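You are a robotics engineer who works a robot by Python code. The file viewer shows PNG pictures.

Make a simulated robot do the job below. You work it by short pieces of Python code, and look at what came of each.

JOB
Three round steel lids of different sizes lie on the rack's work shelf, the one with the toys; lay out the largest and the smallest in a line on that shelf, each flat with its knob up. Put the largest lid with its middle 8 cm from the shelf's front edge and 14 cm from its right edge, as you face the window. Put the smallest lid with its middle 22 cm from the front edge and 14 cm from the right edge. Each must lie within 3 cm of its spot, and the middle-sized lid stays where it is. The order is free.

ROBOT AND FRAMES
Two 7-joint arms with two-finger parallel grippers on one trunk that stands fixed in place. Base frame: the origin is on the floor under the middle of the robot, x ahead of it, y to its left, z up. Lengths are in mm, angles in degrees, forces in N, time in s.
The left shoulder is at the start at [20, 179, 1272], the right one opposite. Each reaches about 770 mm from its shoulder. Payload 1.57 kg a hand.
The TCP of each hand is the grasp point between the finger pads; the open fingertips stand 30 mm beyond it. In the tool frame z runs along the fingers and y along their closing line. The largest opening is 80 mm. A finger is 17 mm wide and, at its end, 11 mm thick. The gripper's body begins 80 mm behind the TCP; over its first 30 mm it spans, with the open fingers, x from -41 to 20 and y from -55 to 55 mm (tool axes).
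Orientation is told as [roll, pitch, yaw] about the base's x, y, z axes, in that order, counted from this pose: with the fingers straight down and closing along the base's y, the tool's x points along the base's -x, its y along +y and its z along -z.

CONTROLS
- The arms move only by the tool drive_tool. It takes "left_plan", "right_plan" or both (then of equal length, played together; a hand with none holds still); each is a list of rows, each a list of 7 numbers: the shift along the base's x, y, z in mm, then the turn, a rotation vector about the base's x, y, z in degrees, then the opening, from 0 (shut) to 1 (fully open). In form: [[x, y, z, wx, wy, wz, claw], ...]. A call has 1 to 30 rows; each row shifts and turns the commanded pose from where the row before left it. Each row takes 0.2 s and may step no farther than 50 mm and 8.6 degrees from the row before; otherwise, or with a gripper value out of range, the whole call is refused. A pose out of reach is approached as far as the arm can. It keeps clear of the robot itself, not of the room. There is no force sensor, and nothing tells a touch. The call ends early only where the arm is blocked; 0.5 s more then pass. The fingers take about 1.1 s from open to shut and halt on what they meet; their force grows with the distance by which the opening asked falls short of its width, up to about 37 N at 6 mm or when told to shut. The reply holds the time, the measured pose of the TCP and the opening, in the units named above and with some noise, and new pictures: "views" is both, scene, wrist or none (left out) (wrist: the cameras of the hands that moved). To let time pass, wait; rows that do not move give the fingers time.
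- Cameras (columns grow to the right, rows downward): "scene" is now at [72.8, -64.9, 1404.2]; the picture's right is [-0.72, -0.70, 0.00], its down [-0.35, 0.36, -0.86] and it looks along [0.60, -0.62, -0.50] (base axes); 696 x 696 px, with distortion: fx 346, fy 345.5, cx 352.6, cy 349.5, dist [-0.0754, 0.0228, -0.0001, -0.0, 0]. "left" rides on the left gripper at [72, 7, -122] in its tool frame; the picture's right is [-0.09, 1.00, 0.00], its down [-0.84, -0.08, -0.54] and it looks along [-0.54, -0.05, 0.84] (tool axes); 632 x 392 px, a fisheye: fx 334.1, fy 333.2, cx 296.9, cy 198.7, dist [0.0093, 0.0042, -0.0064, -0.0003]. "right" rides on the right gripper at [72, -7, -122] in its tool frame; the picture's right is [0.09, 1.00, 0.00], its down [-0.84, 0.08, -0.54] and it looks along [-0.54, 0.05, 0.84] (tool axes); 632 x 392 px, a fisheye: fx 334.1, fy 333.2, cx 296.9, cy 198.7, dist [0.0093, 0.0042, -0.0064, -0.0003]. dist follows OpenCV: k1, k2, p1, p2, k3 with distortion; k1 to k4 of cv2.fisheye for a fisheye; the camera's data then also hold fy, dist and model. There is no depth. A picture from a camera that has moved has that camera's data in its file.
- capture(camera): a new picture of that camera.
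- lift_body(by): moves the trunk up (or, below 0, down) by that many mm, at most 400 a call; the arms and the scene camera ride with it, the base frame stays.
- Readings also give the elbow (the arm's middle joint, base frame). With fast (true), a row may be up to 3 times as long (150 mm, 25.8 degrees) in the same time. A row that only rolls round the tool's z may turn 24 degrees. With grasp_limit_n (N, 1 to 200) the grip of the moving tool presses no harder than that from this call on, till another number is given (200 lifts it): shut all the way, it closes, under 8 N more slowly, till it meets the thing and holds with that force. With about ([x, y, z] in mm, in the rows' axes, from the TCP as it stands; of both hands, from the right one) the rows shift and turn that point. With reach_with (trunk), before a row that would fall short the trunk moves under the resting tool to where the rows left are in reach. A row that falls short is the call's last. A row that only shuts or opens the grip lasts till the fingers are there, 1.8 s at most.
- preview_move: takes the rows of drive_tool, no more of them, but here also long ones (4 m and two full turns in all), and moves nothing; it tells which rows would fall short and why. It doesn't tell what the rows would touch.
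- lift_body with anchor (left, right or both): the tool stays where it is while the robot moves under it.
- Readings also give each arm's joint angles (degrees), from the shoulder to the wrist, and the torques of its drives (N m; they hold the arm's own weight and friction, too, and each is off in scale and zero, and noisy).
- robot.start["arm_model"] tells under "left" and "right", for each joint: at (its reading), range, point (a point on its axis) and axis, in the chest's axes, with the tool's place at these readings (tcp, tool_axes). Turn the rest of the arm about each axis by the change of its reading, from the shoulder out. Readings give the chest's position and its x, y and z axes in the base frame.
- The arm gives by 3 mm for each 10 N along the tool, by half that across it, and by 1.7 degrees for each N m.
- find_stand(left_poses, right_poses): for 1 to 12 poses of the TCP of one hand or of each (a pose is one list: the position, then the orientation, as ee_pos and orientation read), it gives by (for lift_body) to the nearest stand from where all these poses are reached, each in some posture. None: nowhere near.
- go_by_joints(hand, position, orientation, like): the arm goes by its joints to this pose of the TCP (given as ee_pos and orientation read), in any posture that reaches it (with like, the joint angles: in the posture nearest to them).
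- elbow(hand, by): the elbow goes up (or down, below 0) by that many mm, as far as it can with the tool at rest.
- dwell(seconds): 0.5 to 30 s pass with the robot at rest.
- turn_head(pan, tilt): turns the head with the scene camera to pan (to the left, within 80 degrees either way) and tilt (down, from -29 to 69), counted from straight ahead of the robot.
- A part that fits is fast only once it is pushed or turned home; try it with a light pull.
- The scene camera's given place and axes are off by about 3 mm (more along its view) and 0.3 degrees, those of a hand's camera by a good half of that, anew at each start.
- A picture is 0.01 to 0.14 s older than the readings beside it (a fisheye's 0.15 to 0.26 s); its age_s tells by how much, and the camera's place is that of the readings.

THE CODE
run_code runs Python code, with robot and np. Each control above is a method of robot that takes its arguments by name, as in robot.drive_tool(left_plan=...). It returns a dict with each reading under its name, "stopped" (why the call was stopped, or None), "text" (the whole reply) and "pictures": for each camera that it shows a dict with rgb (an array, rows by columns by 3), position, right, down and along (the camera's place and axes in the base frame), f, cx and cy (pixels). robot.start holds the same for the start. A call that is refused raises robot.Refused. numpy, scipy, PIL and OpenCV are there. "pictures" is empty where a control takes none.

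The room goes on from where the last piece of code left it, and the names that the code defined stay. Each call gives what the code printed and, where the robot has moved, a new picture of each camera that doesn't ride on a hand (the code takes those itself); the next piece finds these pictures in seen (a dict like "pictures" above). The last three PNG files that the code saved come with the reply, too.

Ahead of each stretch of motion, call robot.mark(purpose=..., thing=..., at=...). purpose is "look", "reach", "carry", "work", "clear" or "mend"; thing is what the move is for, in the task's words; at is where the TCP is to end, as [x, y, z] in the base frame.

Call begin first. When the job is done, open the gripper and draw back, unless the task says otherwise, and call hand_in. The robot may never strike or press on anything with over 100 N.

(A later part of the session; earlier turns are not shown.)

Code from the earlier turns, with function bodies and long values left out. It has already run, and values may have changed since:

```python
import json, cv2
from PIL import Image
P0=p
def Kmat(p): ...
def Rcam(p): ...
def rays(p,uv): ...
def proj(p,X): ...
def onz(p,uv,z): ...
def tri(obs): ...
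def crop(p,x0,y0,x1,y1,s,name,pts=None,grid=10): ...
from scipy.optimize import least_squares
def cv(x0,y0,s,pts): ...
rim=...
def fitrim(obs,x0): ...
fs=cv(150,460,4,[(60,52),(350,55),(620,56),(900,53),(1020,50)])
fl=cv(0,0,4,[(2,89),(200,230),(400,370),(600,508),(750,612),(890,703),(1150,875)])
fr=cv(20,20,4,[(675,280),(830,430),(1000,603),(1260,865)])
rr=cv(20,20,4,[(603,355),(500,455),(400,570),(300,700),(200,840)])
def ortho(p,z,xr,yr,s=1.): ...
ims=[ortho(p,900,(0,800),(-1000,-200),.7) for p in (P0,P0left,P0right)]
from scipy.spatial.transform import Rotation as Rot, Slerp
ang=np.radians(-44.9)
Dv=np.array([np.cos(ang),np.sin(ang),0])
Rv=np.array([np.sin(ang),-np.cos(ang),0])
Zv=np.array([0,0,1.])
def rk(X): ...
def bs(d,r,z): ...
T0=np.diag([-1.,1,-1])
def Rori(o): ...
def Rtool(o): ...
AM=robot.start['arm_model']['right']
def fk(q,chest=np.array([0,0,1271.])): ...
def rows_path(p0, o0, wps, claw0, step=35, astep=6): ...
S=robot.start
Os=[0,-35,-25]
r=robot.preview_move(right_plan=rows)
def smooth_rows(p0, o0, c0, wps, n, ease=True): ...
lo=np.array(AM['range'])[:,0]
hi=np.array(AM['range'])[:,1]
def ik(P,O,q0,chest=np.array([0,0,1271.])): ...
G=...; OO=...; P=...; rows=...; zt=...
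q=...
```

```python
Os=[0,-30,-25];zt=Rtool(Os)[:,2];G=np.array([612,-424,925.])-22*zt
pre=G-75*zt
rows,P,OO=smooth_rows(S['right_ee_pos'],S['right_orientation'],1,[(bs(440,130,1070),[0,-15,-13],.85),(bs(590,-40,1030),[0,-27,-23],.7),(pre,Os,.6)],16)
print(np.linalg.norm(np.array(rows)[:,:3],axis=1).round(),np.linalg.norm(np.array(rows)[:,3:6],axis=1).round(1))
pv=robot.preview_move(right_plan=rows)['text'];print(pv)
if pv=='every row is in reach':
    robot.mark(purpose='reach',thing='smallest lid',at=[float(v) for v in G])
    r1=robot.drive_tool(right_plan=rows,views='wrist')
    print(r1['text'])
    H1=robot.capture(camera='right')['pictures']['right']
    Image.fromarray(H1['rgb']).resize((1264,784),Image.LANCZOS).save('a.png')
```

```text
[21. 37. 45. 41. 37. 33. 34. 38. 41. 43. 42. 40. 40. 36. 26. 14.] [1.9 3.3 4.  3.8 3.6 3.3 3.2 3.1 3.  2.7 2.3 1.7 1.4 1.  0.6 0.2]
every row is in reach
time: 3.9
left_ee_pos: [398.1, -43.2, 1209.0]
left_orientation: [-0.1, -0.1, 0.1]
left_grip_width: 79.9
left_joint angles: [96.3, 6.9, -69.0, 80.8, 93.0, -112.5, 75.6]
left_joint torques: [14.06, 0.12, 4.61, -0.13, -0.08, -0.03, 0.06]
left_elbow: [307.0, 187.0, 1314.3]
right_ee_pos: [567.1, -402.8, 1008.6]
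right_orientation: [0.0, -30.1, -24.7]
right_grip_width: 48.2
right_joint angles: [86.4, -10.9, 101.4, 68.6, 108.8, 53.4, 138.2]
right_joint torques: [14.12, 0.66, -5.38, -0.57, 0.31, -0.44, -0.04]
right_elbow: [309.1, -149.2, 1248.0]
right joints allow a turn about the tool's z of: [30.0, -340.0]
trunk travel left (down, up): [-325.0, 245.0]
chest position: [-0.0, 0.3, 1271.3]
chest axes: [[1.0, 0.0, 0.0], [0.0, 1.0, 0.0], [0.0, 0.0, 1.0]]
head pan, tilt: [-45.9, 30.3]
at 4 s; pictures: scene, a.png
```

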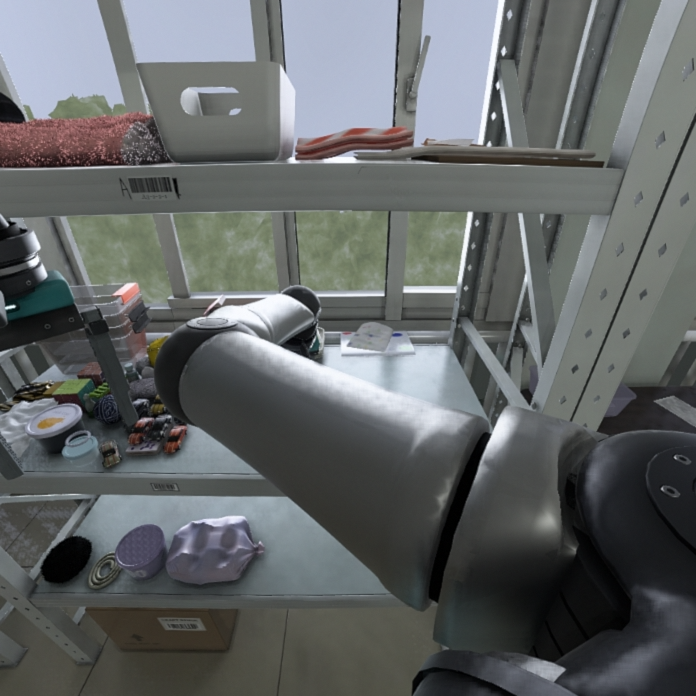

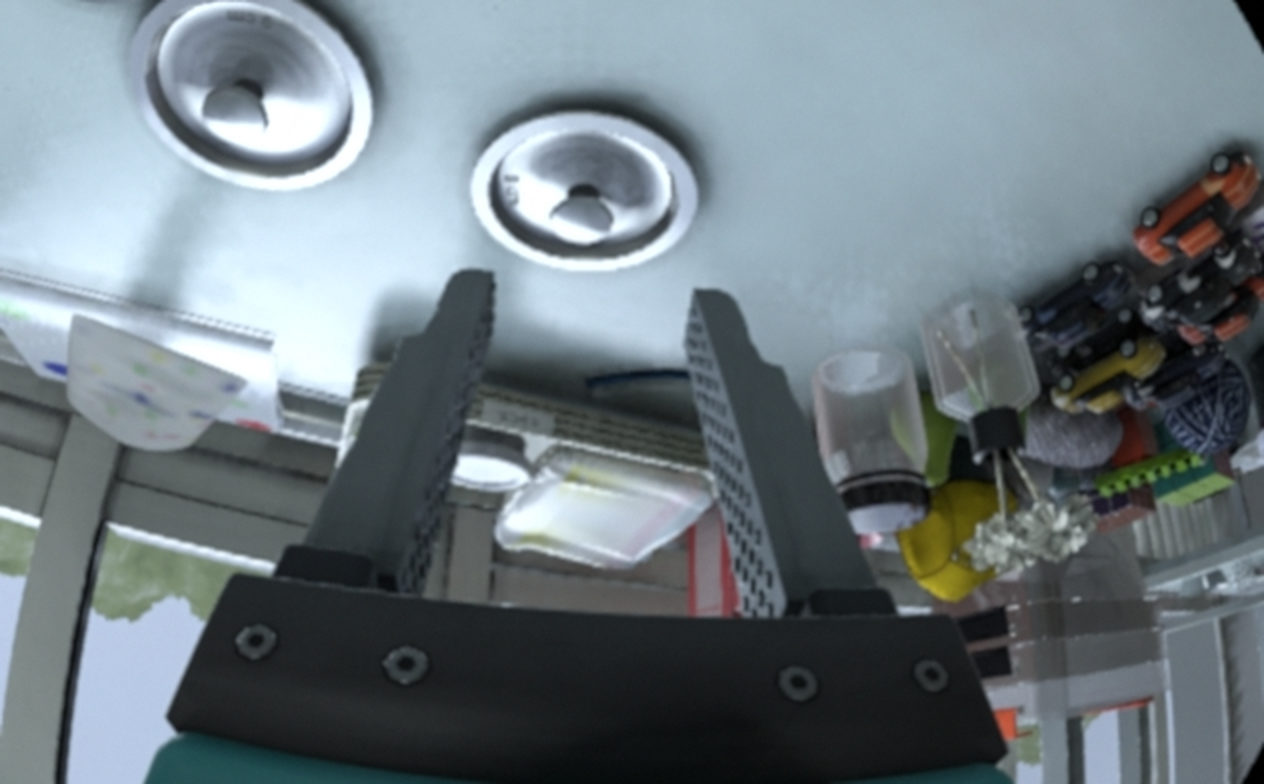

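```python
P1=seen['scene']
print({k:v for k,v in H1.items() if k!='rgb'})
crop(H1,225,45,360,145,9,'a.png')
crop(H1,55,0,200,105,9,'b.png')
crop(P1,400,300,560,450,7,'c.png')
```

```text
{'position': array([ 455.6, -356.2, 1078.4]), 'right': array([ 0.3419,  0.9387, -0.0452]), 'down': array([ 0.4453, -0.1194,  0.8873]), 'along': array([ 0.8275, -0.3235, -0.4589]), 'f': 334.1, 'cx': 296.9, 'cy': 198.7, 'fy': 333.2, 'dist': array([ 0.0093,  0.0042, -0.0064, -0.0003]), 'model': 'fisheye', 'age_s': 0.168}
at 4 s; pictures: a.png, b.png, c.png
```

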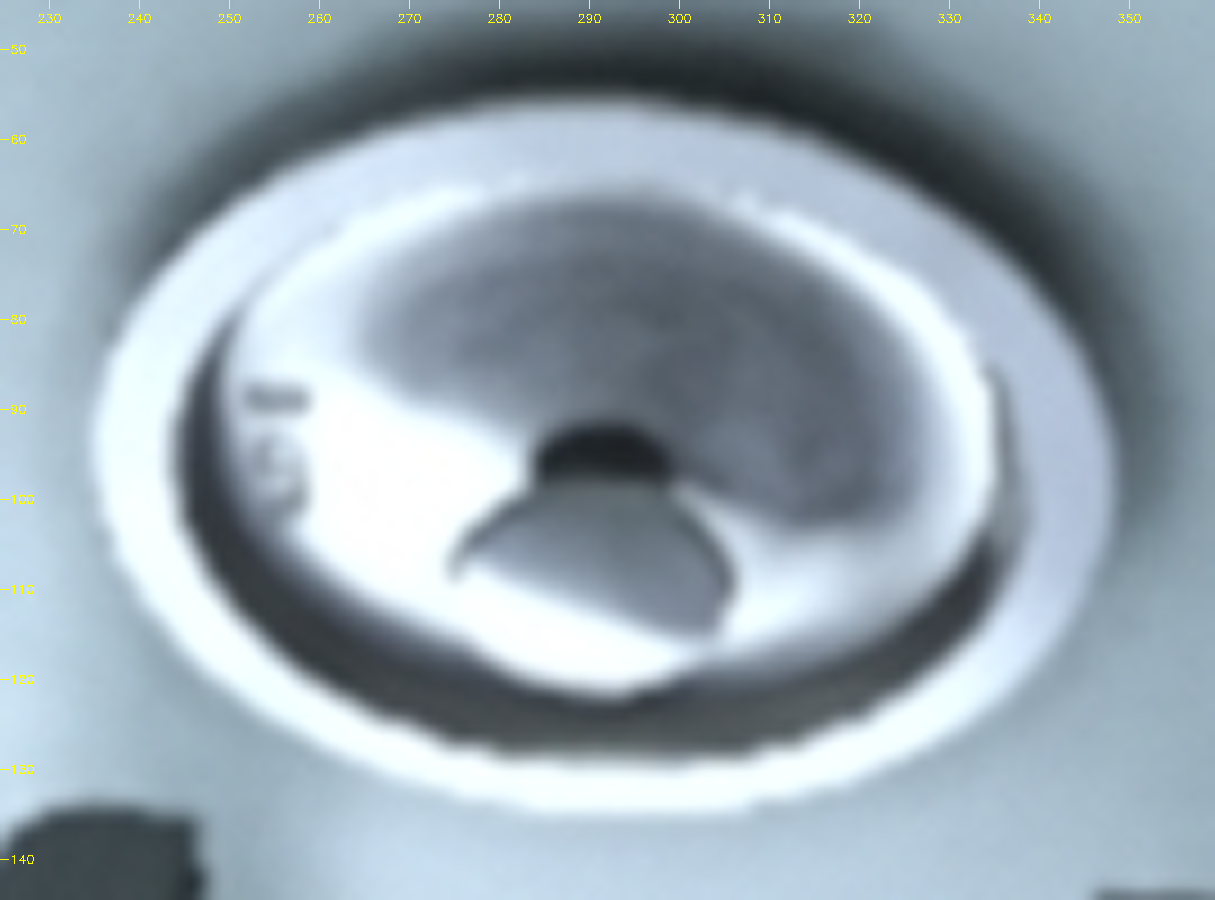

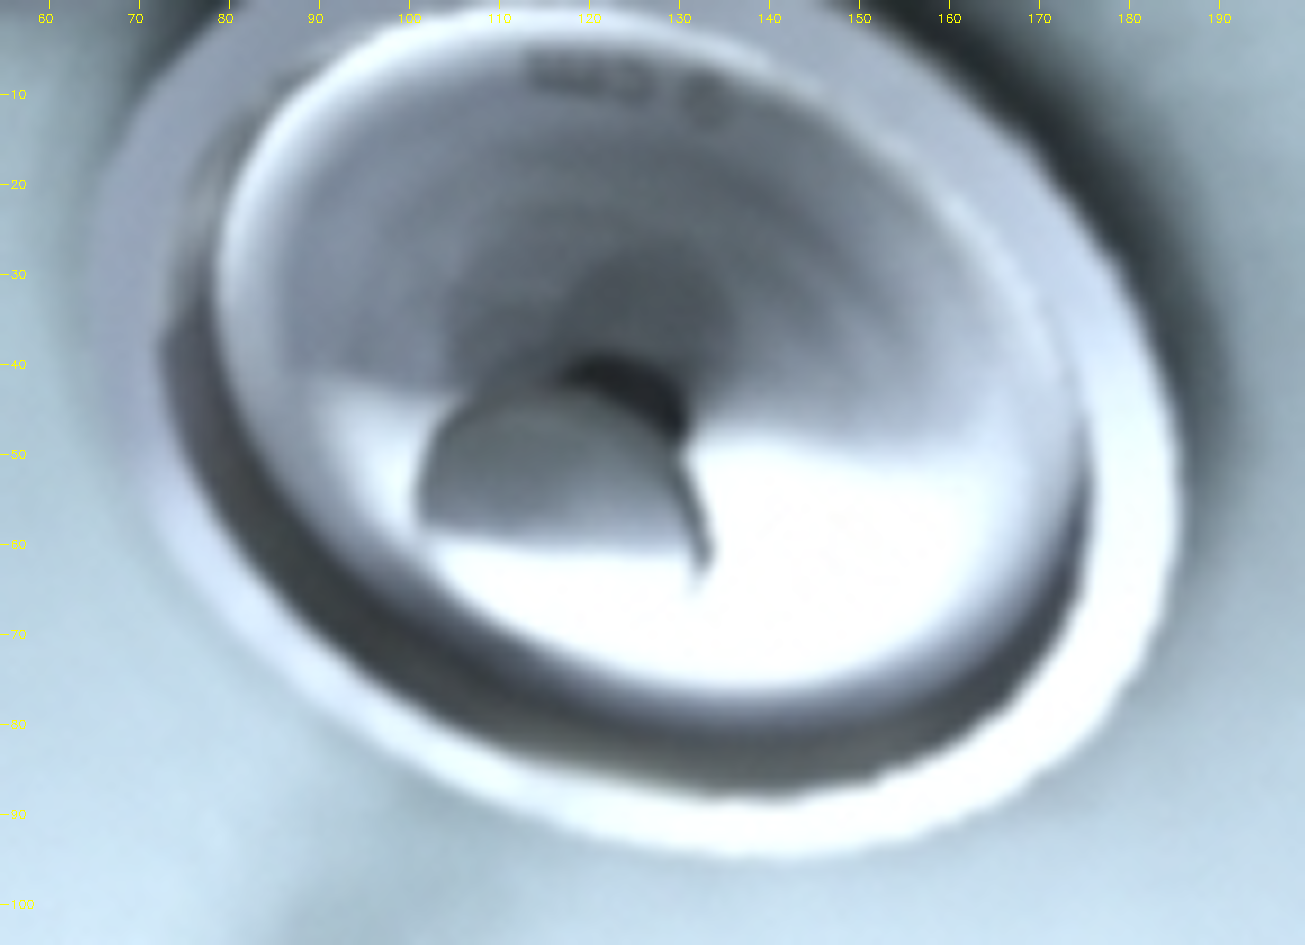

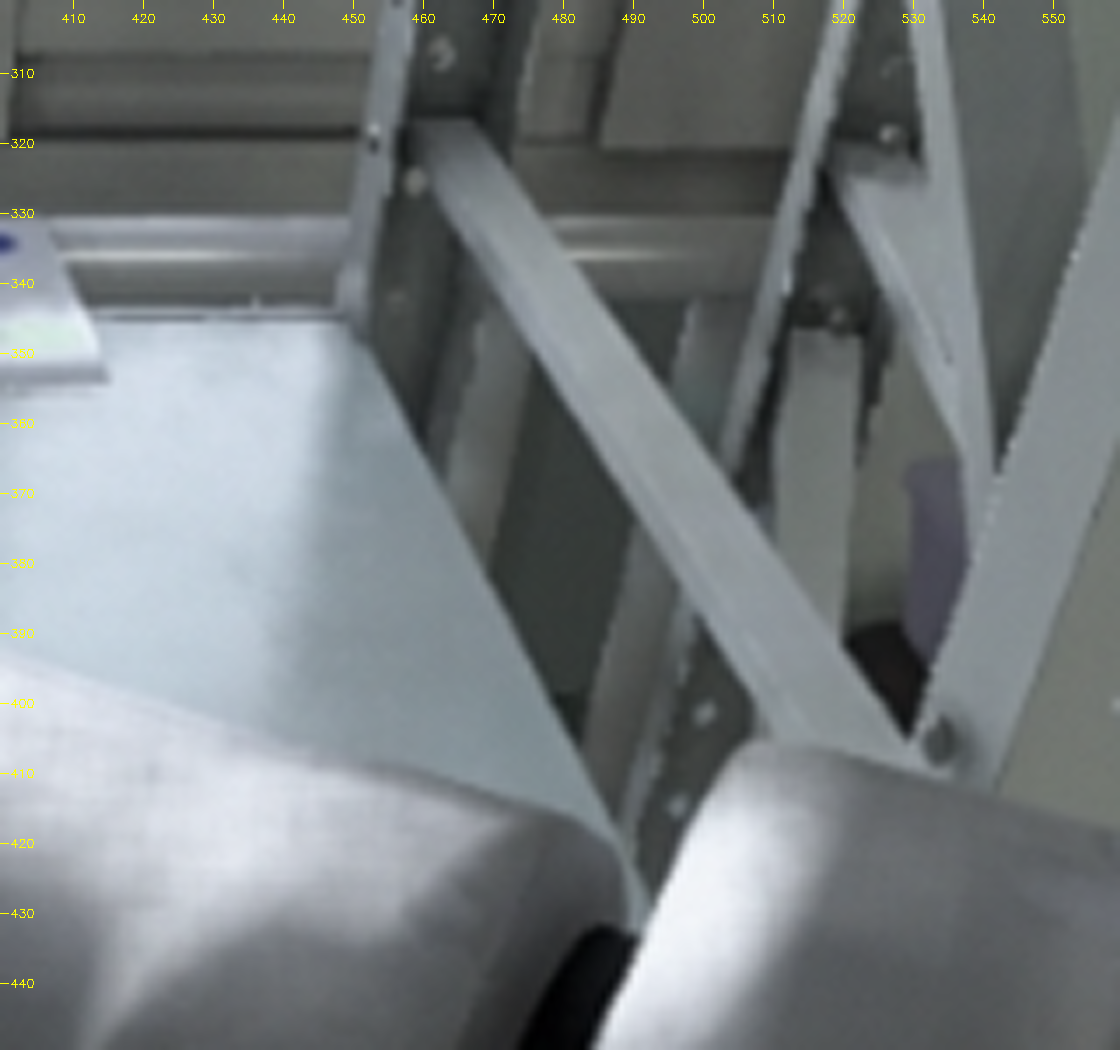

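```python
rim['small'].append((H1,cv(225,45,9,[(93,440),(120,325),(200,232),(330,152),(470,107),(600,95),(750,112),(880,163),(1000,245),(1085,355),(1117,480),(1085,600),(1000,700),(870,773),(740,807),(600,815),(450,800),(300,740),(180,650),(115,545)])))
rim['mid'].append((H1,cv(55,0,9,[(85,280),(105,160),(170,68),(235,8),(840,5),(940,72),(1040,165),(1125,285),(1172,410),(1182,520),(1160,640),(1090,740),(980,812),(860,850),(740,855),(600,832),(450,782),(310,700),(200,595),(135,485)])))
camname={id(P0):'s',id(P1):'s',id(P0left):'l',id(P0right):'r',id(H1):'r'}
def corr(p,e):
    R=Rcam(p);R2=R@Rot.from_rotvec(e[3:6],degrees=True).as_matrix()
    q=dict(p);q['position']=p['position']+R@e[:3];q['right'],q['down'],q['along']=R2.T
    return q
def circ_res(p,uv,c,z,r):
    X=onz(p,uv,z);v=X[:,:2]-c;n=np.linalg.norm(v,axis=1)
    t=np.arctan2(v[:,1],v[:,0])
    f=lambda t:proj(p,np.c_[c[0]+r*np.cos(t),c[1]+r*np.sin(t),np.full(len(t),z)])
    a=f(t);b=f(t+.01)-a;b/=np.linalg.norm(b,axis=1,keepdims=True);d=np.array(uv)-a
    return d[:,0]*b[:,1]-d[:,1]*b[:,0]
def line_res(p,uv,X0,dv):
    n=np.cross(X0-p['position'],dv);n/=np.linalg.norm(n);return rays(p,uv)@n*p['f']
re_s=cv(400,300,7,[(372,352),(420,438),(490,575),(560,712),(615,825),(645,890)])
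pts_obs=[[(P0,(392.7,488)),(P0left,(56.8,42)),(P0right,(293,175))],[(P0,(379.3,488)),(P0left,(67,49)),(P0right,(302,185))],[(P0,(164.5,486.5)),(P0left,(264.5,186.3))]]
front_obs=[(P0,fs),(P0left,fl),(P0right,fr)]
right_obs=[(P1,re_s)]
def solve(rim,verbose=True):
    pics={}
    for k in rim:
        for p,uv in rim[k]: pics[id(p)]=p
    for p,uv in front_obs+right_obs: pics[id(p)]=p
    ids=list(pics)
    names=list(rim)
    x0=np.r_[np.zeros(18),np.zeros(6*len(ids)),np.concatenate([rim0[k] for k in names]),[-44.9,510,900,300],[298,-408,874,316,-391,874,574,-111,880]]
    o=18+6*len(ids);o2=o+4*len(names)
    def getp(x,p):
        j='slr'.index(camname[id(p)]);i=ids.index(id(p))
        return corr(p,x[6*j:6*j+6]+x[18+6*i:24+6*i])
    def res(x):
        out=[x[:6]/[2.5,2.5,4,.3,.3,.3],x[6:12]/[1.5,1.5,2.5,.18,.18,.18],x[12:18]/[1.5,1.5,2.5,.18,.18,.18],x[18:o]/np.tile([.5,.5,.5,.1,.1,.1],len(ids))]
        C={i:getp(x,pics[i]) for i in ids}
        for j,k in enumerate(names):
            v=x[o+4*j:o+4*j+4]
            for p,uv in rim[k]: out.append(circ_res(C[id(p)],uv,v[:2],v[2],v[3])/.7)
            out.append([(v[2]-x[o2+2]-7)/2.])
        a=np.radians(x[o2]);D=np.array([np.cos(a),np.sin(a),0]);R=np.array([np.sin(a),-np.cos(a),0])
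        for p,uv in front_obs: out.append(line_res(C[id(p)],uv,D*x[o2+1]+Zv*x[o2+2],R)/.6)
        for p,uv in right_obs: out.append(line_res(C[id(p)],uv,R*x[o2+3]+Zv*x[o2+2],D)/.6)
        for j,ob in enumerate(pts_obs):
            for p,uv in ob: out.append((proj(C[id(p)],x[o2+4+3*j:o2+7+3*j])[0]-uv)/.8)
        return np.concatenate(out)
    s=least_squares(res,x0);x=s.x;sd=np.sqrt(np.diag(np.linalg.inv(s.jac.T@s.jac)))
    if verbose:
        print('rms',np.std(s.fun).round(2));print(x[:18].reshape(3,6).round(2))
        for j,k in enumerate(names): print(k,x[o+4*j:o+4*j+4].round(1),sd[o+4*j:o+4*j+4].round(1),rk(x[o+4*j:o+4*j+3]).round(1))
        print('shelf',x[o2:o2+4].round(2),sd[o2:o2+4].round(2));print(rk(x[o2+4:].reshape(3,3)).round(1))
    return {k:x[o+4*j:o+4*j+4] for j,k in enumerate(names)},x[o2:o2+4],{i:getp(x,pics[i]) for i in ids},x[:18].reshape(3,6)
rim0=dict(small=[612,-424,906,42],mid=[523,-518,906,47],large=[424,-506,906,52])
L,shelf,CC,E=solve(rim)
h=CC[id(H1)]
def axis_h(h,uv,c):
    d=rays(h,uv)[0];t=((c[:2]-h['position'][:2])@d[:2])/(d[:2]@d[:2]);X=h['position']+t*d;return X,np.linalg.norm(X[:2]-c[:2])
print('cap',axis_h(h,(290.6,109.3),L['small']),'stem base',axis_h(h,(291.5,97),L['small']))
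print('cap L,R',[axis_h(h,u,L['small']) for u in [(274.8,108),(306.2,110)]])
print('mid cap',axis_h(h,(117.3,57.5),L['mid']),axis_h(h,(123,45),L['mid']))
```

```text
rms 0.46
[[ 1.65  0.01 -1.09 -0.27  0.04 -0.19]
 [ 1.45  1.08 -0.59 -0.22  0.04 -0.02]
 [-1.93 -0.23 -1.19 -0.15  0.06 -0.  ]]
small [ 617.8 -430.1  904.8   42.2] [2.2 1.7 2.4 0.3] [ 741.2 -131.4  904.8]
mid [ 526.4 -520.1  904.4   47. ] [1.7 1.8 2.2 0.3] [740.   -3.2 904.4]
large [ 426.2 -507.6  903.6   51.7] [1.6 1.8 2.3 0.3] [660.2  58.8 903.6]
shelf [-44.93 515.29 897.62 302.6 ] [0.15 1.63 2.44 4.06]
[[ 501.9   78.5  870.6]
 [ 502.    54.   871.1]
 [ 501.5 -338.7  876. ]]
cap (array([ 617.75482825, -430.17509211,  914.21919195]), np.float64(0.030610840695161595)) stem base (array([ 617.73823825, -430.21267499,  901.60247552]), np.float64(0.07169247869284744))
cap L,R [(array([ 612.50326651, -440.28675408,  914.68839676]), np.float64(11.42460912939305)), (array([ 621.6349169 , -419.63909448,  914.35710735]), np.float64(11.197197374765969))]
mid cap (array([ 526.63340913, -519.98716754,  913.83356275]), np.float64(0.2656639405786671)) (array([ 525.64153754, -520.42843516,  900.87192327]), np.float64(0.8199393350751654))
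at 4 s; pictures: none, as the robot has not moved
```

```python
def toolpts(r,pts): return np.array(r['right_ee_pos'])+np.array(pts,float)@Rtool(r['right_orientation']).T
def fingerpts(r):
    w=r['right_grip_width']/2;pts=[]
    for s in(-1,1):
        for x in np.linspace(-8.5,8.5,9): pts.append([x,s*w,30])
        for z in np.linspace(30,0,16): pts+= [[8.5,s*w,z],[-8.5,s*w,z]]
        for y in np.linspace(0,11,6): pts.append([8.5,s*(w+y),30])
    return toolpts(r,pts)
crop(H1,195,120,265,220,10,'a.png',pts=proj(h,fingerpts(r1)))
crop(H1,330,130,400,230,10,'b.png',pts=proj(h,fingerpts(r1)))
A=np.hstack([np.array(Image.open(n)) for n in('a.png','b.png')]);Image.fromarray(A).save('c.png')
import os;os.remove('a.png');os.remove('b.png')
```

```text
at 4 s; pictures: c.png
```

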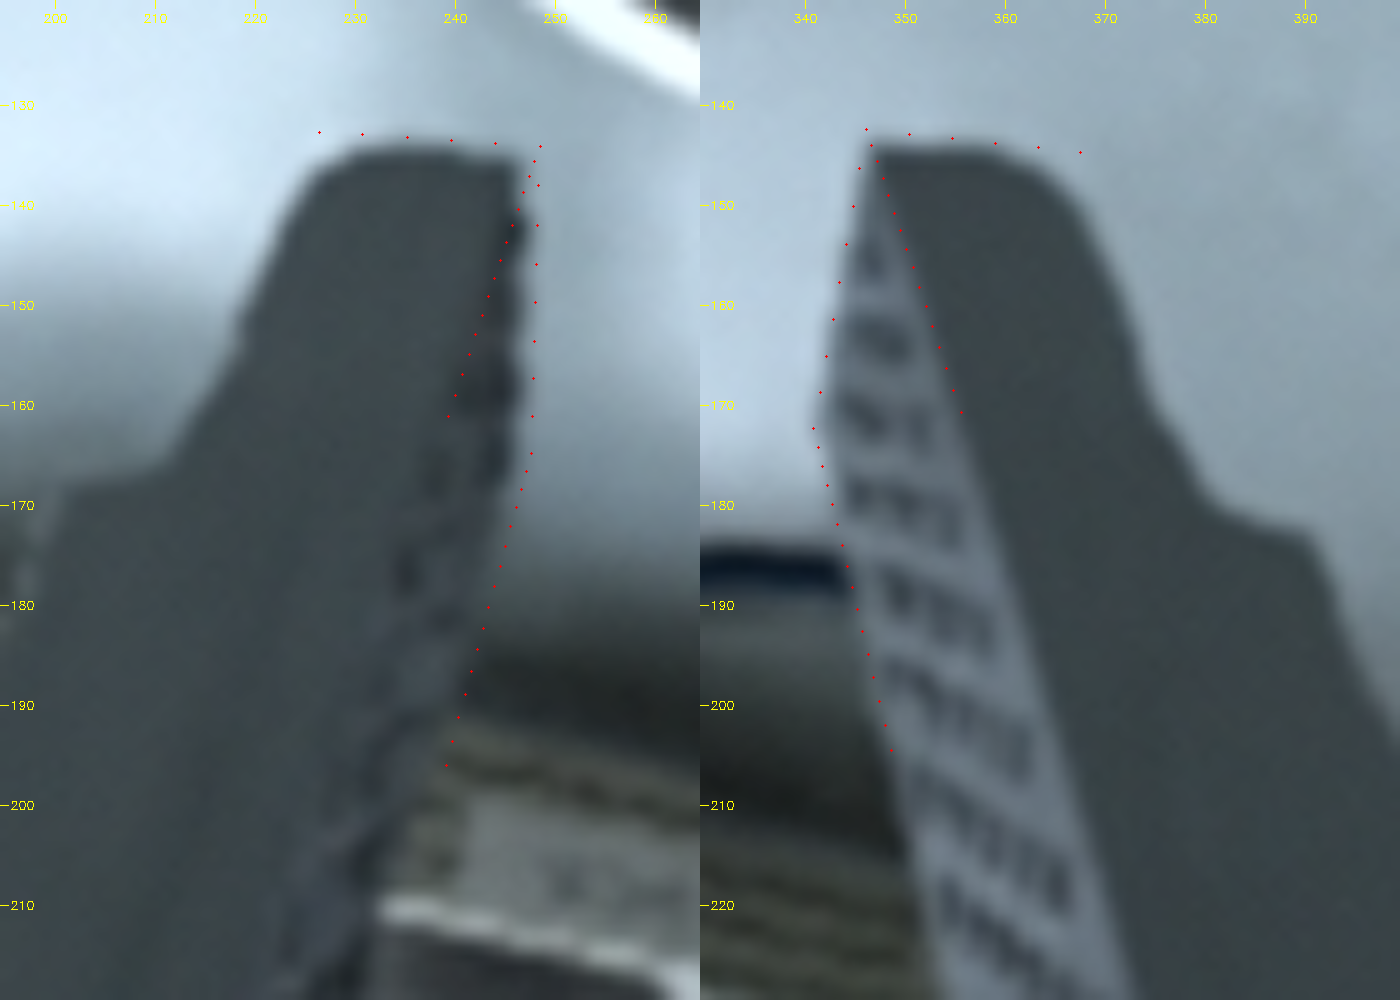

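```python
cmdP=pre.copy();cmdO=list(Os)
def go(wps,n,c0,extra=[],**kw):
    global cmdP,cmdO
    rows,P,OO=smooth_rows(cmdP,cmdO,c0,wps,n)
    rows+=extra
    pv=robot.preview_move(right_plan=rows)['text']
    assert pv=='every row is in reach',pv
    r=robot.drive_tool(right_plan=rows,**kw)
    cmdP=np.array(wps[-1][0],float);cmdO=list(wps[-1][1])
    print(r['stopped'],'cmd',cmdP.round(1),cmdO,{k:r[k] for k in r if k.startswith('right') or k=='chest position'})
    return r
def snap(name=None):
    q=robot.capture(camera='right')['pictures']['right'];camname[id(q)]='r'
    if name: Image.fromarray(q['rgb']).resize((1264,784),Image.LANCZOS).save(name)
    return q
K=np.array([617.8,-430.1,914.3]);G=K-Rtool(Os)@[2,0,22.5]
robot.mark(purpose='reach',thing='smallest lid',at=[float(v) for v in G])
r2=go([(G+[0,0,8]-10*zt,Os,.48)],4,.6)
H2=snap('a.png')
crop(H2,205,70,385,200,7,'b.png')
```

```text
None cmd [ 604.6 -424.   951.4] [0, -30, -25] {'right_ee_pos': [607.4, -424.2, 951.2], 'right_orientation': [0.2, -30.2, -25.0], 'right_grip_width': 37.8, 'right_joint angles': [77.5, 3.6, 99.7, 38.1, 103.3, 46.4, 155.8], 'right_joint torques': [14.45, 1.51, -4.01, -0.45, 0.02, -0.46, 0.06], 'right_elbow': [302.4, -224.4, 1206.6], "right joints allow a turn about the tool's z of": [10.0, -340.0], 'chest position': [-0.0, 0.3, 1271.4]}
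at 5 s; pictures: scene, a.png, b.png
```

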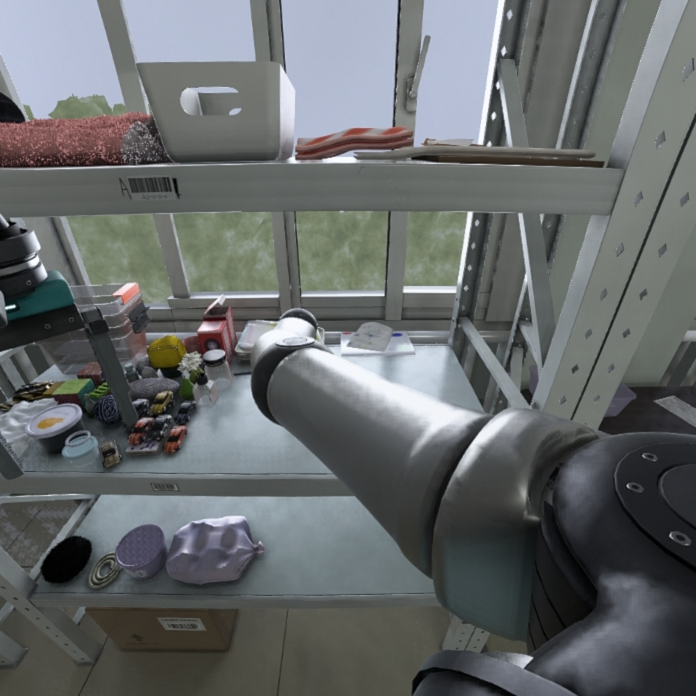

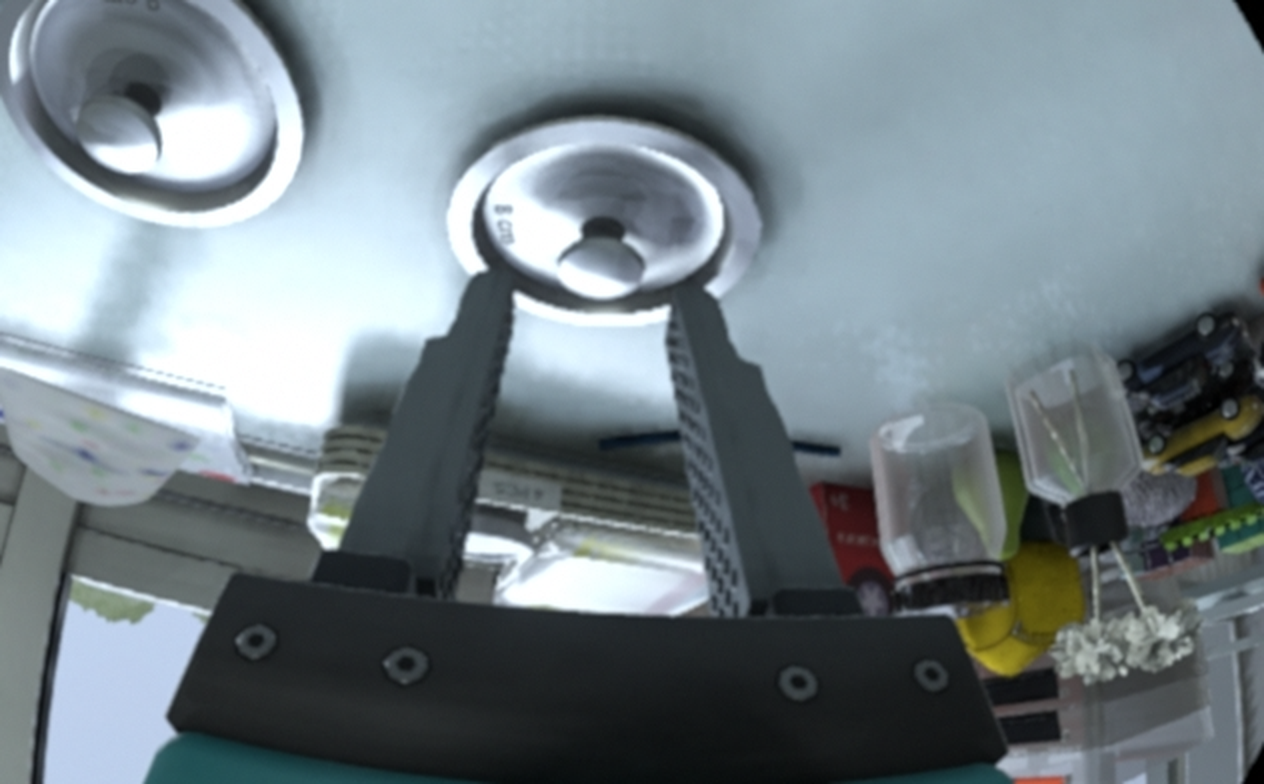

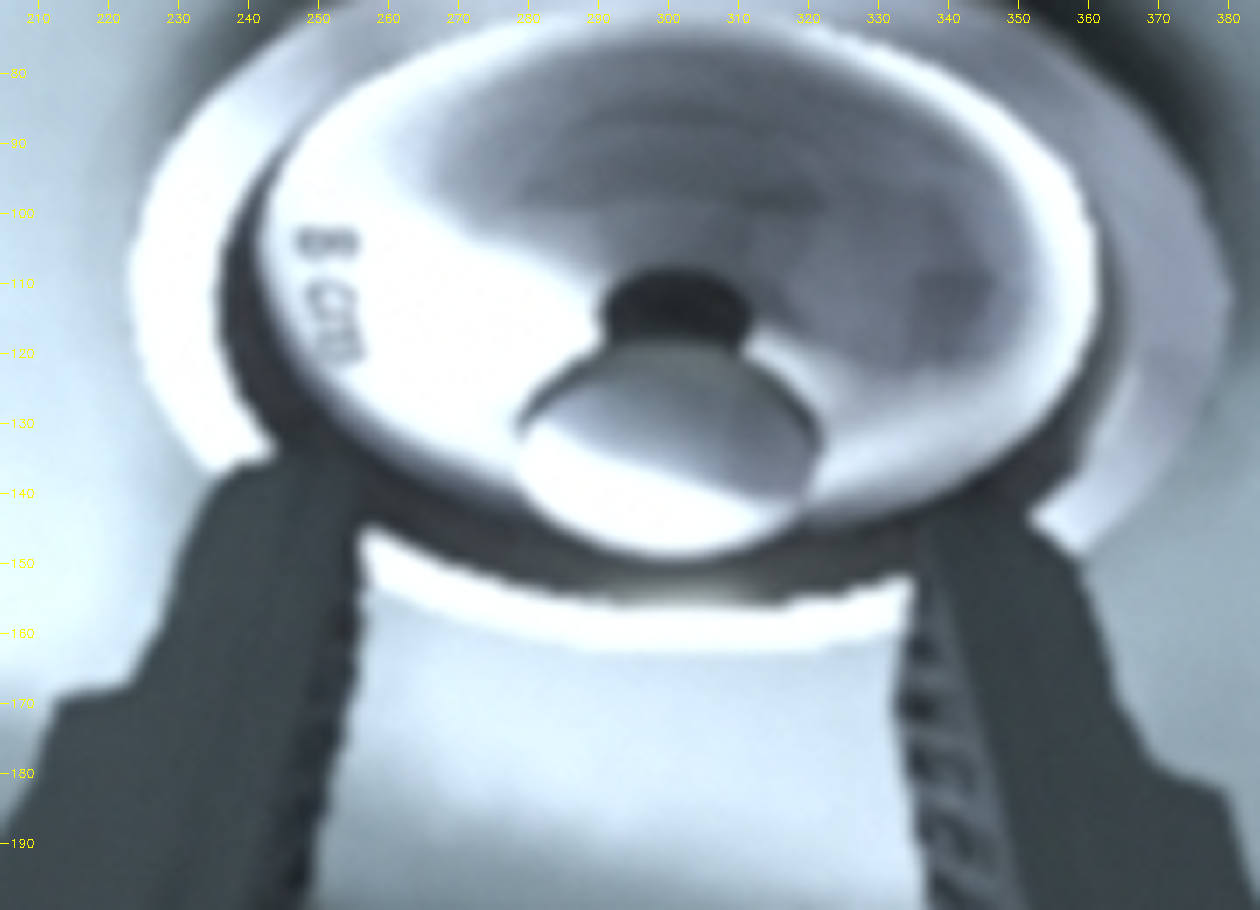

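```python
from scipy.ndimage import map_coordinates, gaussian_filter
def tcp_from_cam(q,ref_q,ref_r):
    # TCP pose implied by the picture's camera pose
    return q['position']-Rcam(q)@Rrel.T@trel, Rcam(q)@Rrel.T
Rrel=Rtool(S['right_orientation']).T@Rcam(P0right);trel=Rtool(S['right_orientation']).T@(P0right['position']-S['right_ee_pos'])
print(trel)
for i in range(3):
    rr_=robot.capture(camera='right');q=rr_['pictures']['right'];t,R=tcp_from_cam(q,0,0)
    print(q['position'],t.round(1),Rot.from_matrix(R@T0).as_euler('xyz',degrees=True).round(2),rr_.get('right_ee_pos'))
print('H2',H2['position'],'H1 tcp',tcp_from_cam(H1,0,0)[0].round(1))
crop(H2,215,50,390,170,7,'a.png')
crop(H2,0,0,160,120,7,'b.png')
```

```text
[  71.           -7.01152344 -121.18794717]
[ 491.6 -377.6 1021.2] [ 605.5 -423.   952.4] [  0.08 -30.3  -25.09] None
[ 491.6 -377.6 1021.2] [ 605.5 -423.   952.4] [  0.08 -30.3  -25.09] None
[ 491.6 -377.6 1021.2] [ 605.5 -423.   952.4] [  0.08 -30.3  -25.09] None
H2 [ 491.6 -377.6 1021.2] H1 tcp [ 569.4 -400.7 1008.9]
at 5 s; pictures: a.png, b.png
```

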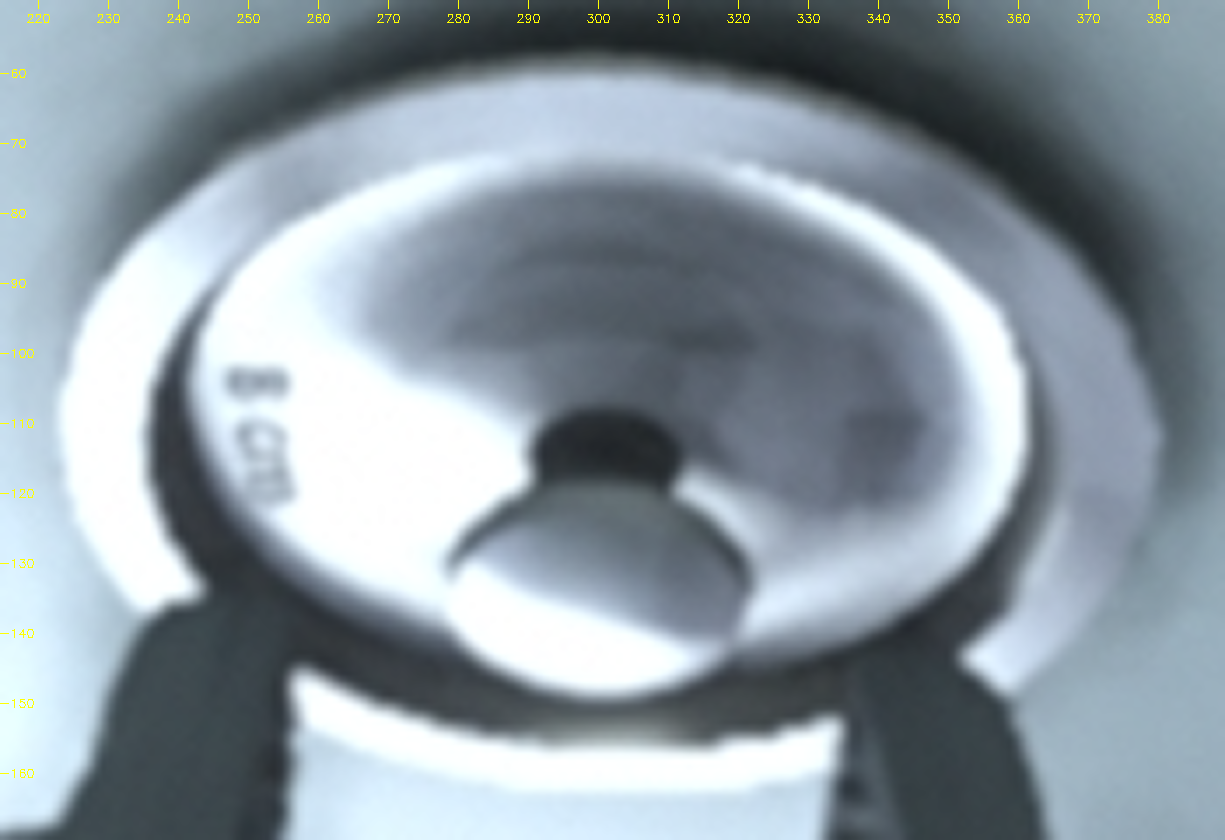

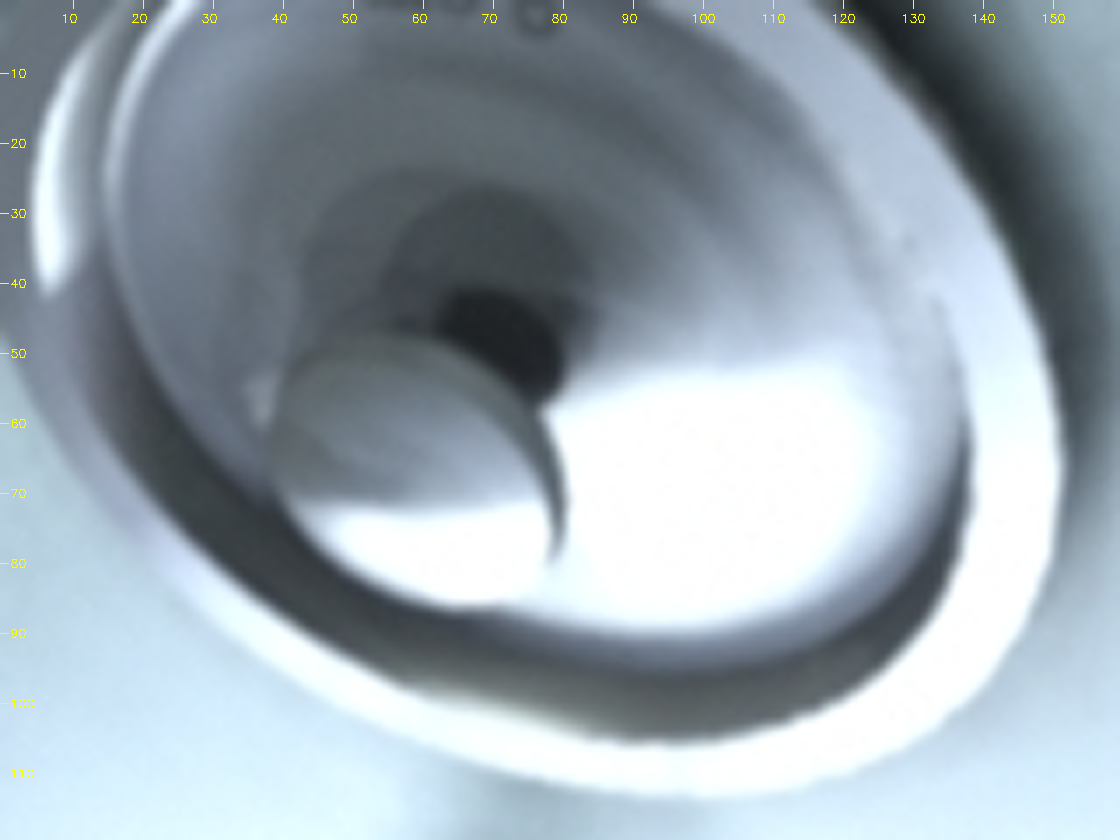

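```python
trel=np.array([72,-7,-122.]);Rrel=(Rtool([0,0,0]).T@Rcam(P0right))
rim['small'].append((H2,cv(215,50,7,[(58,420),(75,335),(135,245),(250,155),(400,90),(600,58),(780,80),(930,140),(1050,225),(1130,325),(1163,430),(1140,550),(1085,640),(1025,690),(820,773),(700,789),(600,792),(480,785),(380,765),(300,740),(130,595),(80,515)])))
rim['mid'].append((H2,cv(0,0,7,[(815,5),(900,88),(980,200),(1040,330),(1063,460),(1045,580),(985,680),(890,755),(780,792),(670,797),(540,780),(400,735),(270,668),(170,592)])))
L,shelf,CC,E=solve(rim)
h=CC[id(H2)]
cap=cv(215,50,7,[(444,585),(465,540),(525,492),(600,477),(680,495),(735,540),(754,590),(738,638),(680,680),(600,696),(520,680),(462,635)])
c=L['small']
s=least_squares(lambda x:circ_res(h,cap,c[:2],x[0],x[1]),[914,11]);print('cap',s.x,s.fun.round(1))
st=cv(215,50,7,[(530,455),(545,425),(605,407),(665,428),(683,462)])
s=least_squares(lambda x:circ_res(h,st,c[:2],x[0],x[1]),[902,5]);print('stem',s.x,s.fun.round(1))
t,R=tcp_from_cam(H2,0,0);print(t,h['position']-H2['position'])
# finger tip check
fp=t+np.array([[8.5,-18.9,30],[8.5,18.9,30],[-8.5,-18.9,30],[-8.5,18.9,30]])@R.T
print(proj(h,fp))
```

```text
rms 0.54
[[ 1.62  0.06 -0.96 -0.29  0.03 -0.16]
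 [ 1.44  0.93 -0.64 -0.2   0.04  0.  ]
 [-2.18  0.11 -1.72 -0.07  0.16  0.07]]
small [ 616.4 -428.9  905.9   42. ] [1.9 1.5 2.  0.3] [ 739.4 -131.3  905.9]
mid [ 525.4 -518.9  905.1   46.7] [1.5 1.7 2.  0.3] [738.4  -3.3 905.1]
large [ 425.5 -506.6  904.2   51.6] [1.5 1.7 2.1 0.3] [659.   58.5 904.2]
shelf [-44.94 514.29 898.46 301.49] [0.15 1.56 2.22 3.95]
[[ 500.9   78.2  871.4]
 [ 501.    53.7  872. ]
 [ 500.5 -338.1  877.1]]
cap [915.46966653  11.91350235] [ 0.2  0.7 -0.9 -1.6 -0.9  0.8  1.8  1.1 -0.3 -1.3 -1.3 -0.3]
stem [902.25510447   5.88663636] [-0.5 -0.5 -0.1  0.5  0.6]
[ 606.76276113 -423.36803295  952.20851061] [-1.93305598 -1.81070004  0.77909014]
[[264.93540628 137.65533275]
 [340.58188634 144.21630127]
 [263.33682001 167.86288731]
 [335.58840615 173.75830937]]
at 5 s; pictures: none, as the robot has not moved
```

```python
fobs=[(80,[(214.75,133.25),(376.5,147.5),(215.75,162.5),(371,174.5)]),(48,[(246.3,135.3),(346.8,143.8),(246,166),(341.2,171.5)]),(38.4,[(256,135.5),(336.5,143),(256,166),(332.2,171)])]
def tool_cam():
    q=dict(P0right);q['position']=trel.copy();q['right'],q['down'],q['along']=Rrel.T;return q
def fres(e,dw=0,dz=0,hw=8.5):
    q=corr(tool_cam(),e);o=[]
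    for w,uv in fobs:
        w=w/2+dw
        o.append((proj(q,[[hw,-w,30+dz],[hw,w,30+dz],[-hw,-w,30+dz],[-hw,w,30+dz]])-uv).ravel())
    return np.concatenate(o)
s=least_squares(lambda x:np.r_[fres(x[:6],x[6],0,x[7])/.7,x[:6]/[1.5,1.5,2.5,.18,.18,.18],x[6]/.5,(x[7]-8.5)/.4],np.r_[np.zeros(7),8.5]);print(s.x.round(2),s.fun.round(1))
FW=s.x[6:8]
import inspect
_ls=least_squares
def solve2(rim):
    global least_squares
    def ls(f,x0): return _ls(lambda x:np.r_[f(x),fres(x[12:18],FW[0],0,FW[1])/1.0],x0)
    least_squares=ls
    try: return solve(rim)
    finally: least_squares=_ls
L,shelf,CC,E=solve2(rim)
h=CC[id(H2)];c=L['small']
s=least_squares(lambda x:circ_res(h,cap,c[:2],x[0],x[1]),[914,11]);print('cap',s.x);capz=s.x[0]
s=least_squares(lambda x:circ_res(h,st,c[:2],x[0],x[1]),[902,5]);print('stem',s.x)
t,R=tcp_from_cam(H2,0,0)
print('knob in tool',(np.r_[c[:2],capz]-t)@R)
```

```text
[ 1.05  0.72  0.93 -0.04  0.03  0.12  0.57  8.16] [ 0.2  0.3  0.8 -0.8 -0.3  0.2 -0.2  0.8  0.7  0.1 -0.9 -0.2  0.1 -1.8
 -0.1  1.2  0.7  0.8  0.2 -0.4 -0.9 -0.8 -0.2  0.8  0.7  0.5  0.4 -0.2
  0.2  0.7  1.1 -0.9]
rms 0.56
[[ 0.54  0.41 -0.83 -0.28 -0.09 -0.08]
 [ 2.4   1.41 -0.23 -0.3   0.15 -0.  ]
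 [ 0.71  0.5   0.35 -0.14  0.13  0.11]]
small [ 619.2 -427.   905.4   42. ] [1.3 0.7 1.2 0.3] [ 740.  -134.6  905.4]
mid [ 528.2 -517.1  904.3   46.8] [0.8 1.  1.2 0.3] [739.1  -6.6 904.3]
large [ 427.9 -504.6  903.5   51.6] [1.  1.1 1.4 0.3] [659.3  55.4 903.5]
shelf [-45.   514.41 897.91 297.72] [0.14 1.   1.53 3.62]
[[ 501.1   75.   870.9]
 [ 501.1   50.6  871.4]
 [ 500.2 -341.1  877.6]]
cap [914.88164631  11.91439836]
stem [901.67874479   5.8831811 ]
knob in tool [ 7.77168242  1.84204864 38.69690403]
at 5 s; pictures: none, as the robot has not moved
```

```python
d=R@(np.array([7.8,1.8,38.7])-[2,0,22]);print(d)
Gs=cmdP+d
robot.mark(purpose='reach',thing='smallest lid',at=[float(v) for v in Gs])
r3=go([(Gs,Os,.48)],3,.48,extra=[[0,0,0,0,0,0,.48],[0,0,0,0,0,0,0]],grasp_limit_n=22)
H3=snap('a.png');print(tcp_from_cam(H3,0,0)[0],t+d)
crop(H3,205,70,385,220,6,'b.png')
```

```text
[  3.87806994   0.22998169 -17.34006003]
None cmd [ 608.5 -423.7  934.1] [0, -30, -25] {'right_ee_pos': [609.3, -424.7, 933.4], 'right_orientation': [0.1, -30.2, -25.0], 'right_grip_width': 21.7, 'right_joint angles': [74.7, 6.7, 98.9, 30.6, 101.8, 44.3, 161.0], 'right_joint torques': [14.99, 0.94, -3.22, -0.08, 0.07, -0.45, -0.01], 'right_elbow': [295.7, -241.9, 1192.5], "right joints allow a turn about the tool's z of": [10.0, -340.0], 'chest position': [-0.0, 0.3, 1271.3]}
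[ 609.56935735 -423.93903143  933.8998828 ] [ 610.64083107 -423.13805126  934.86845057]
at 7 s; pictures: scene, a.png, b.png
```

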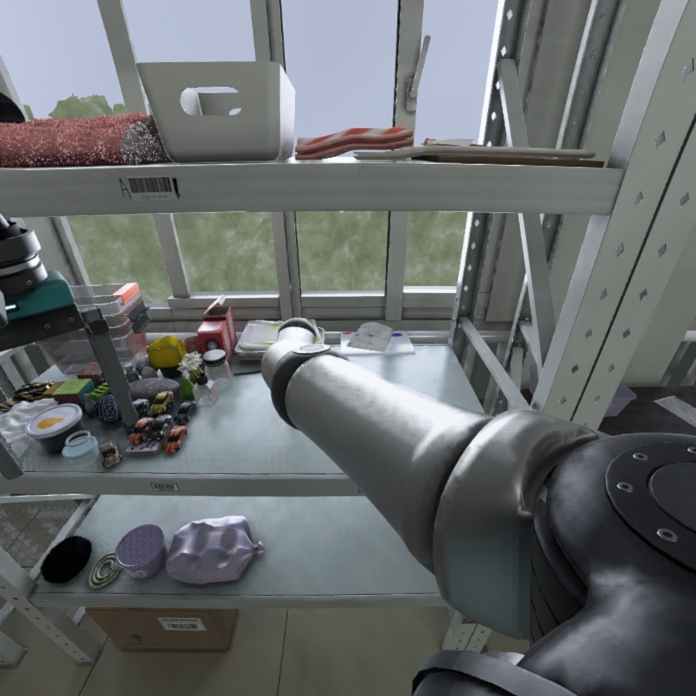

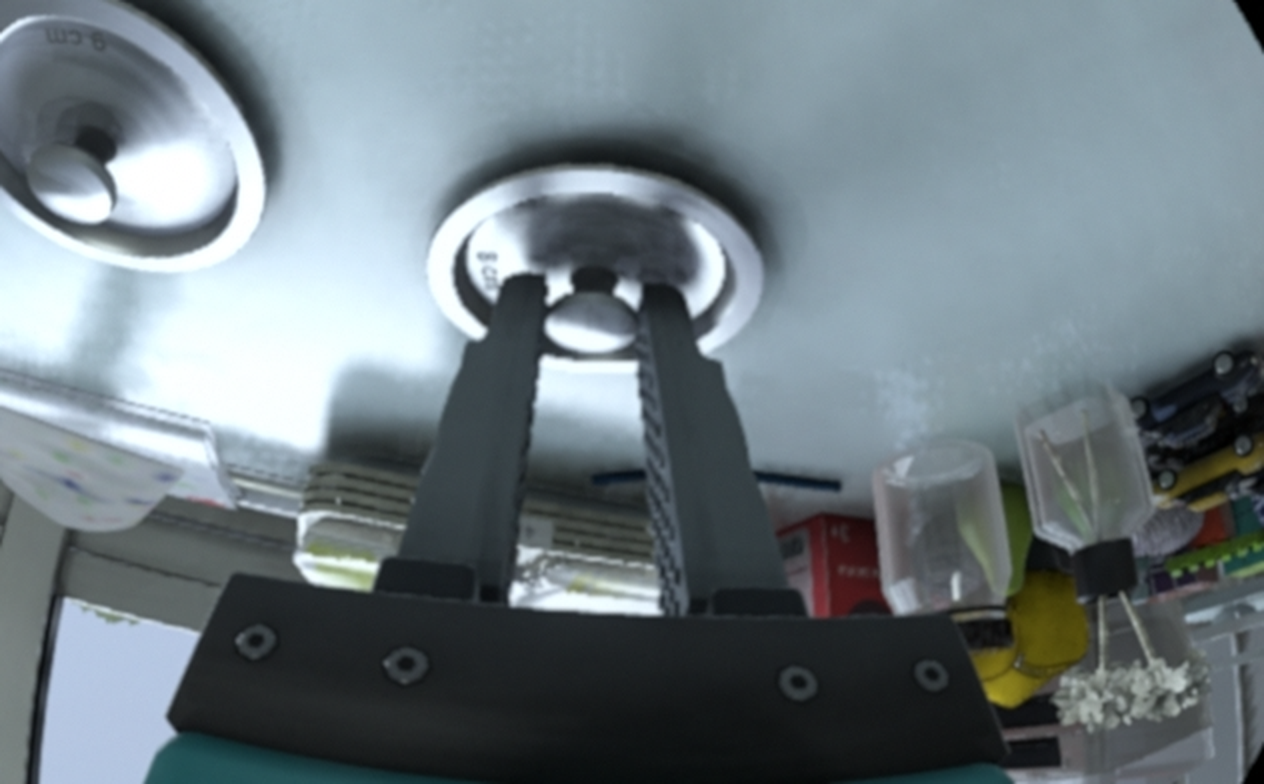

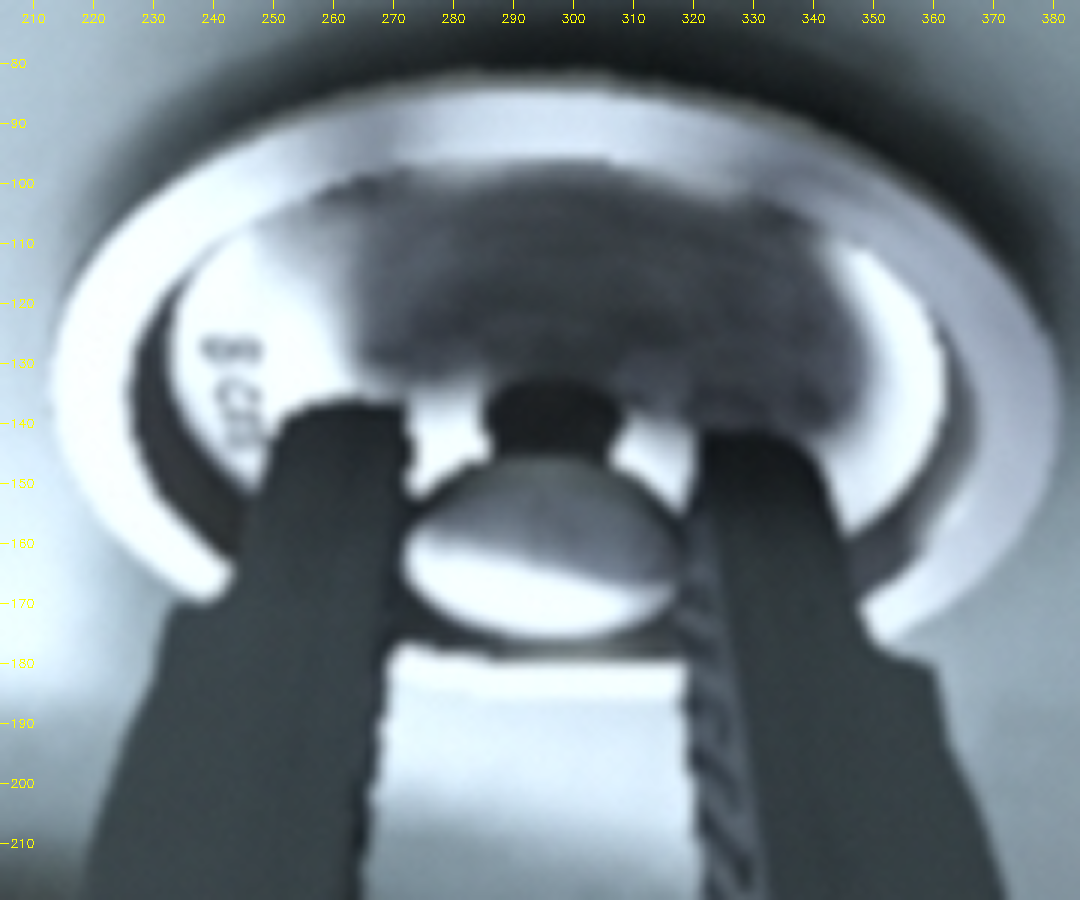

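```python
ang=np.radians(-45.0)
Dv=np.array([np.cos(ang),np.sin(ang),0]);Rv=np.array([np.sin(ang),-np.cos(ang),0])
t3,R3=tcp_from_cam(H3,0,0);h3=corr(H3,E[2])
rim3=cv(205,70,6,[(50,390),(70,295),(140,200),(260,125),(400,85),(550,72),(720,92),(860,150),(980,245),(1045,335),(1061,420),(1035,520),(960,590),(890,640),(640,700),(520,699),(420,690),(160,585),(85,495)])
s=least_squares(lambda x:circ_res(h3,rim3,x[:2],x[2],42.),[619,-427,905]);print('rim',s.x,np.std(s.fun))
off=(s.x-t3)@R3;print('rim centre in tool',off)
Op=[0,-30,-47]
Ts=bs(725,160,s.x[2]);Ps=Ts-Rtool(Op)@off-(t3-cmdP)*np.array([1,1,0]);Ps[2]=Gs[2];print(Ps)
g=rk(Gs);e=rk(Ps)
robot.mark(purpose='carry',thing='smallest lid',at=[float(v) for v in Ps])
r4=go([(bs(g[0]-3,g[1]+3,g[2]+32),[0,-30,-25.5],0),(bs(g[0]-12,g[1]+55,g[2]+65),[0,-30,-29],0),(bs(e[0]-4,e[1]-55,e[2]+62),[0,-30,-43],0),(Ps+[0,0,18],Op,0)],14,0)
H4=snap('a.png');print(tcp_from_cam(H4,0,0)[0])
crop(H4,205,70,385,220,6,'b.png')
```

```text
rim [ 619.1182852  -428.29588723  905.48832252] 0.8406122308416482
rim centre in tool [ 5.24733952  0.03723998 29.8302701 ]
[ 391.36620546 -618.02560823  934.10576559]
None cmd [ 391.4 -618.   952.1] [0, -30, -47] {'right_ee_pos': [391.8, -618.3, 951.3], 'right_orientation': [0.2, -30.1, -46.9], 'right_grip_width': 21.7, 'right_joint angles': [79.7, 16.2, 107.8, 70.3, 119.8, 52.3, 126.1], 'right_joint torques': [11.08, 1.95, -5.59, -0.14, 0.19, -0.37, 0.06], 'right_elbow': [284.0, -287.9, 1214.5], "right joints allow a turn about the tool's z of": [50.0, -330.0], 'chest position': [-0.0, 0.2, 1271.3]}
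[ 394.35416339 -617.49500631  951.02601484]
at 10 s; pictures: scene, a.png, b.png
```

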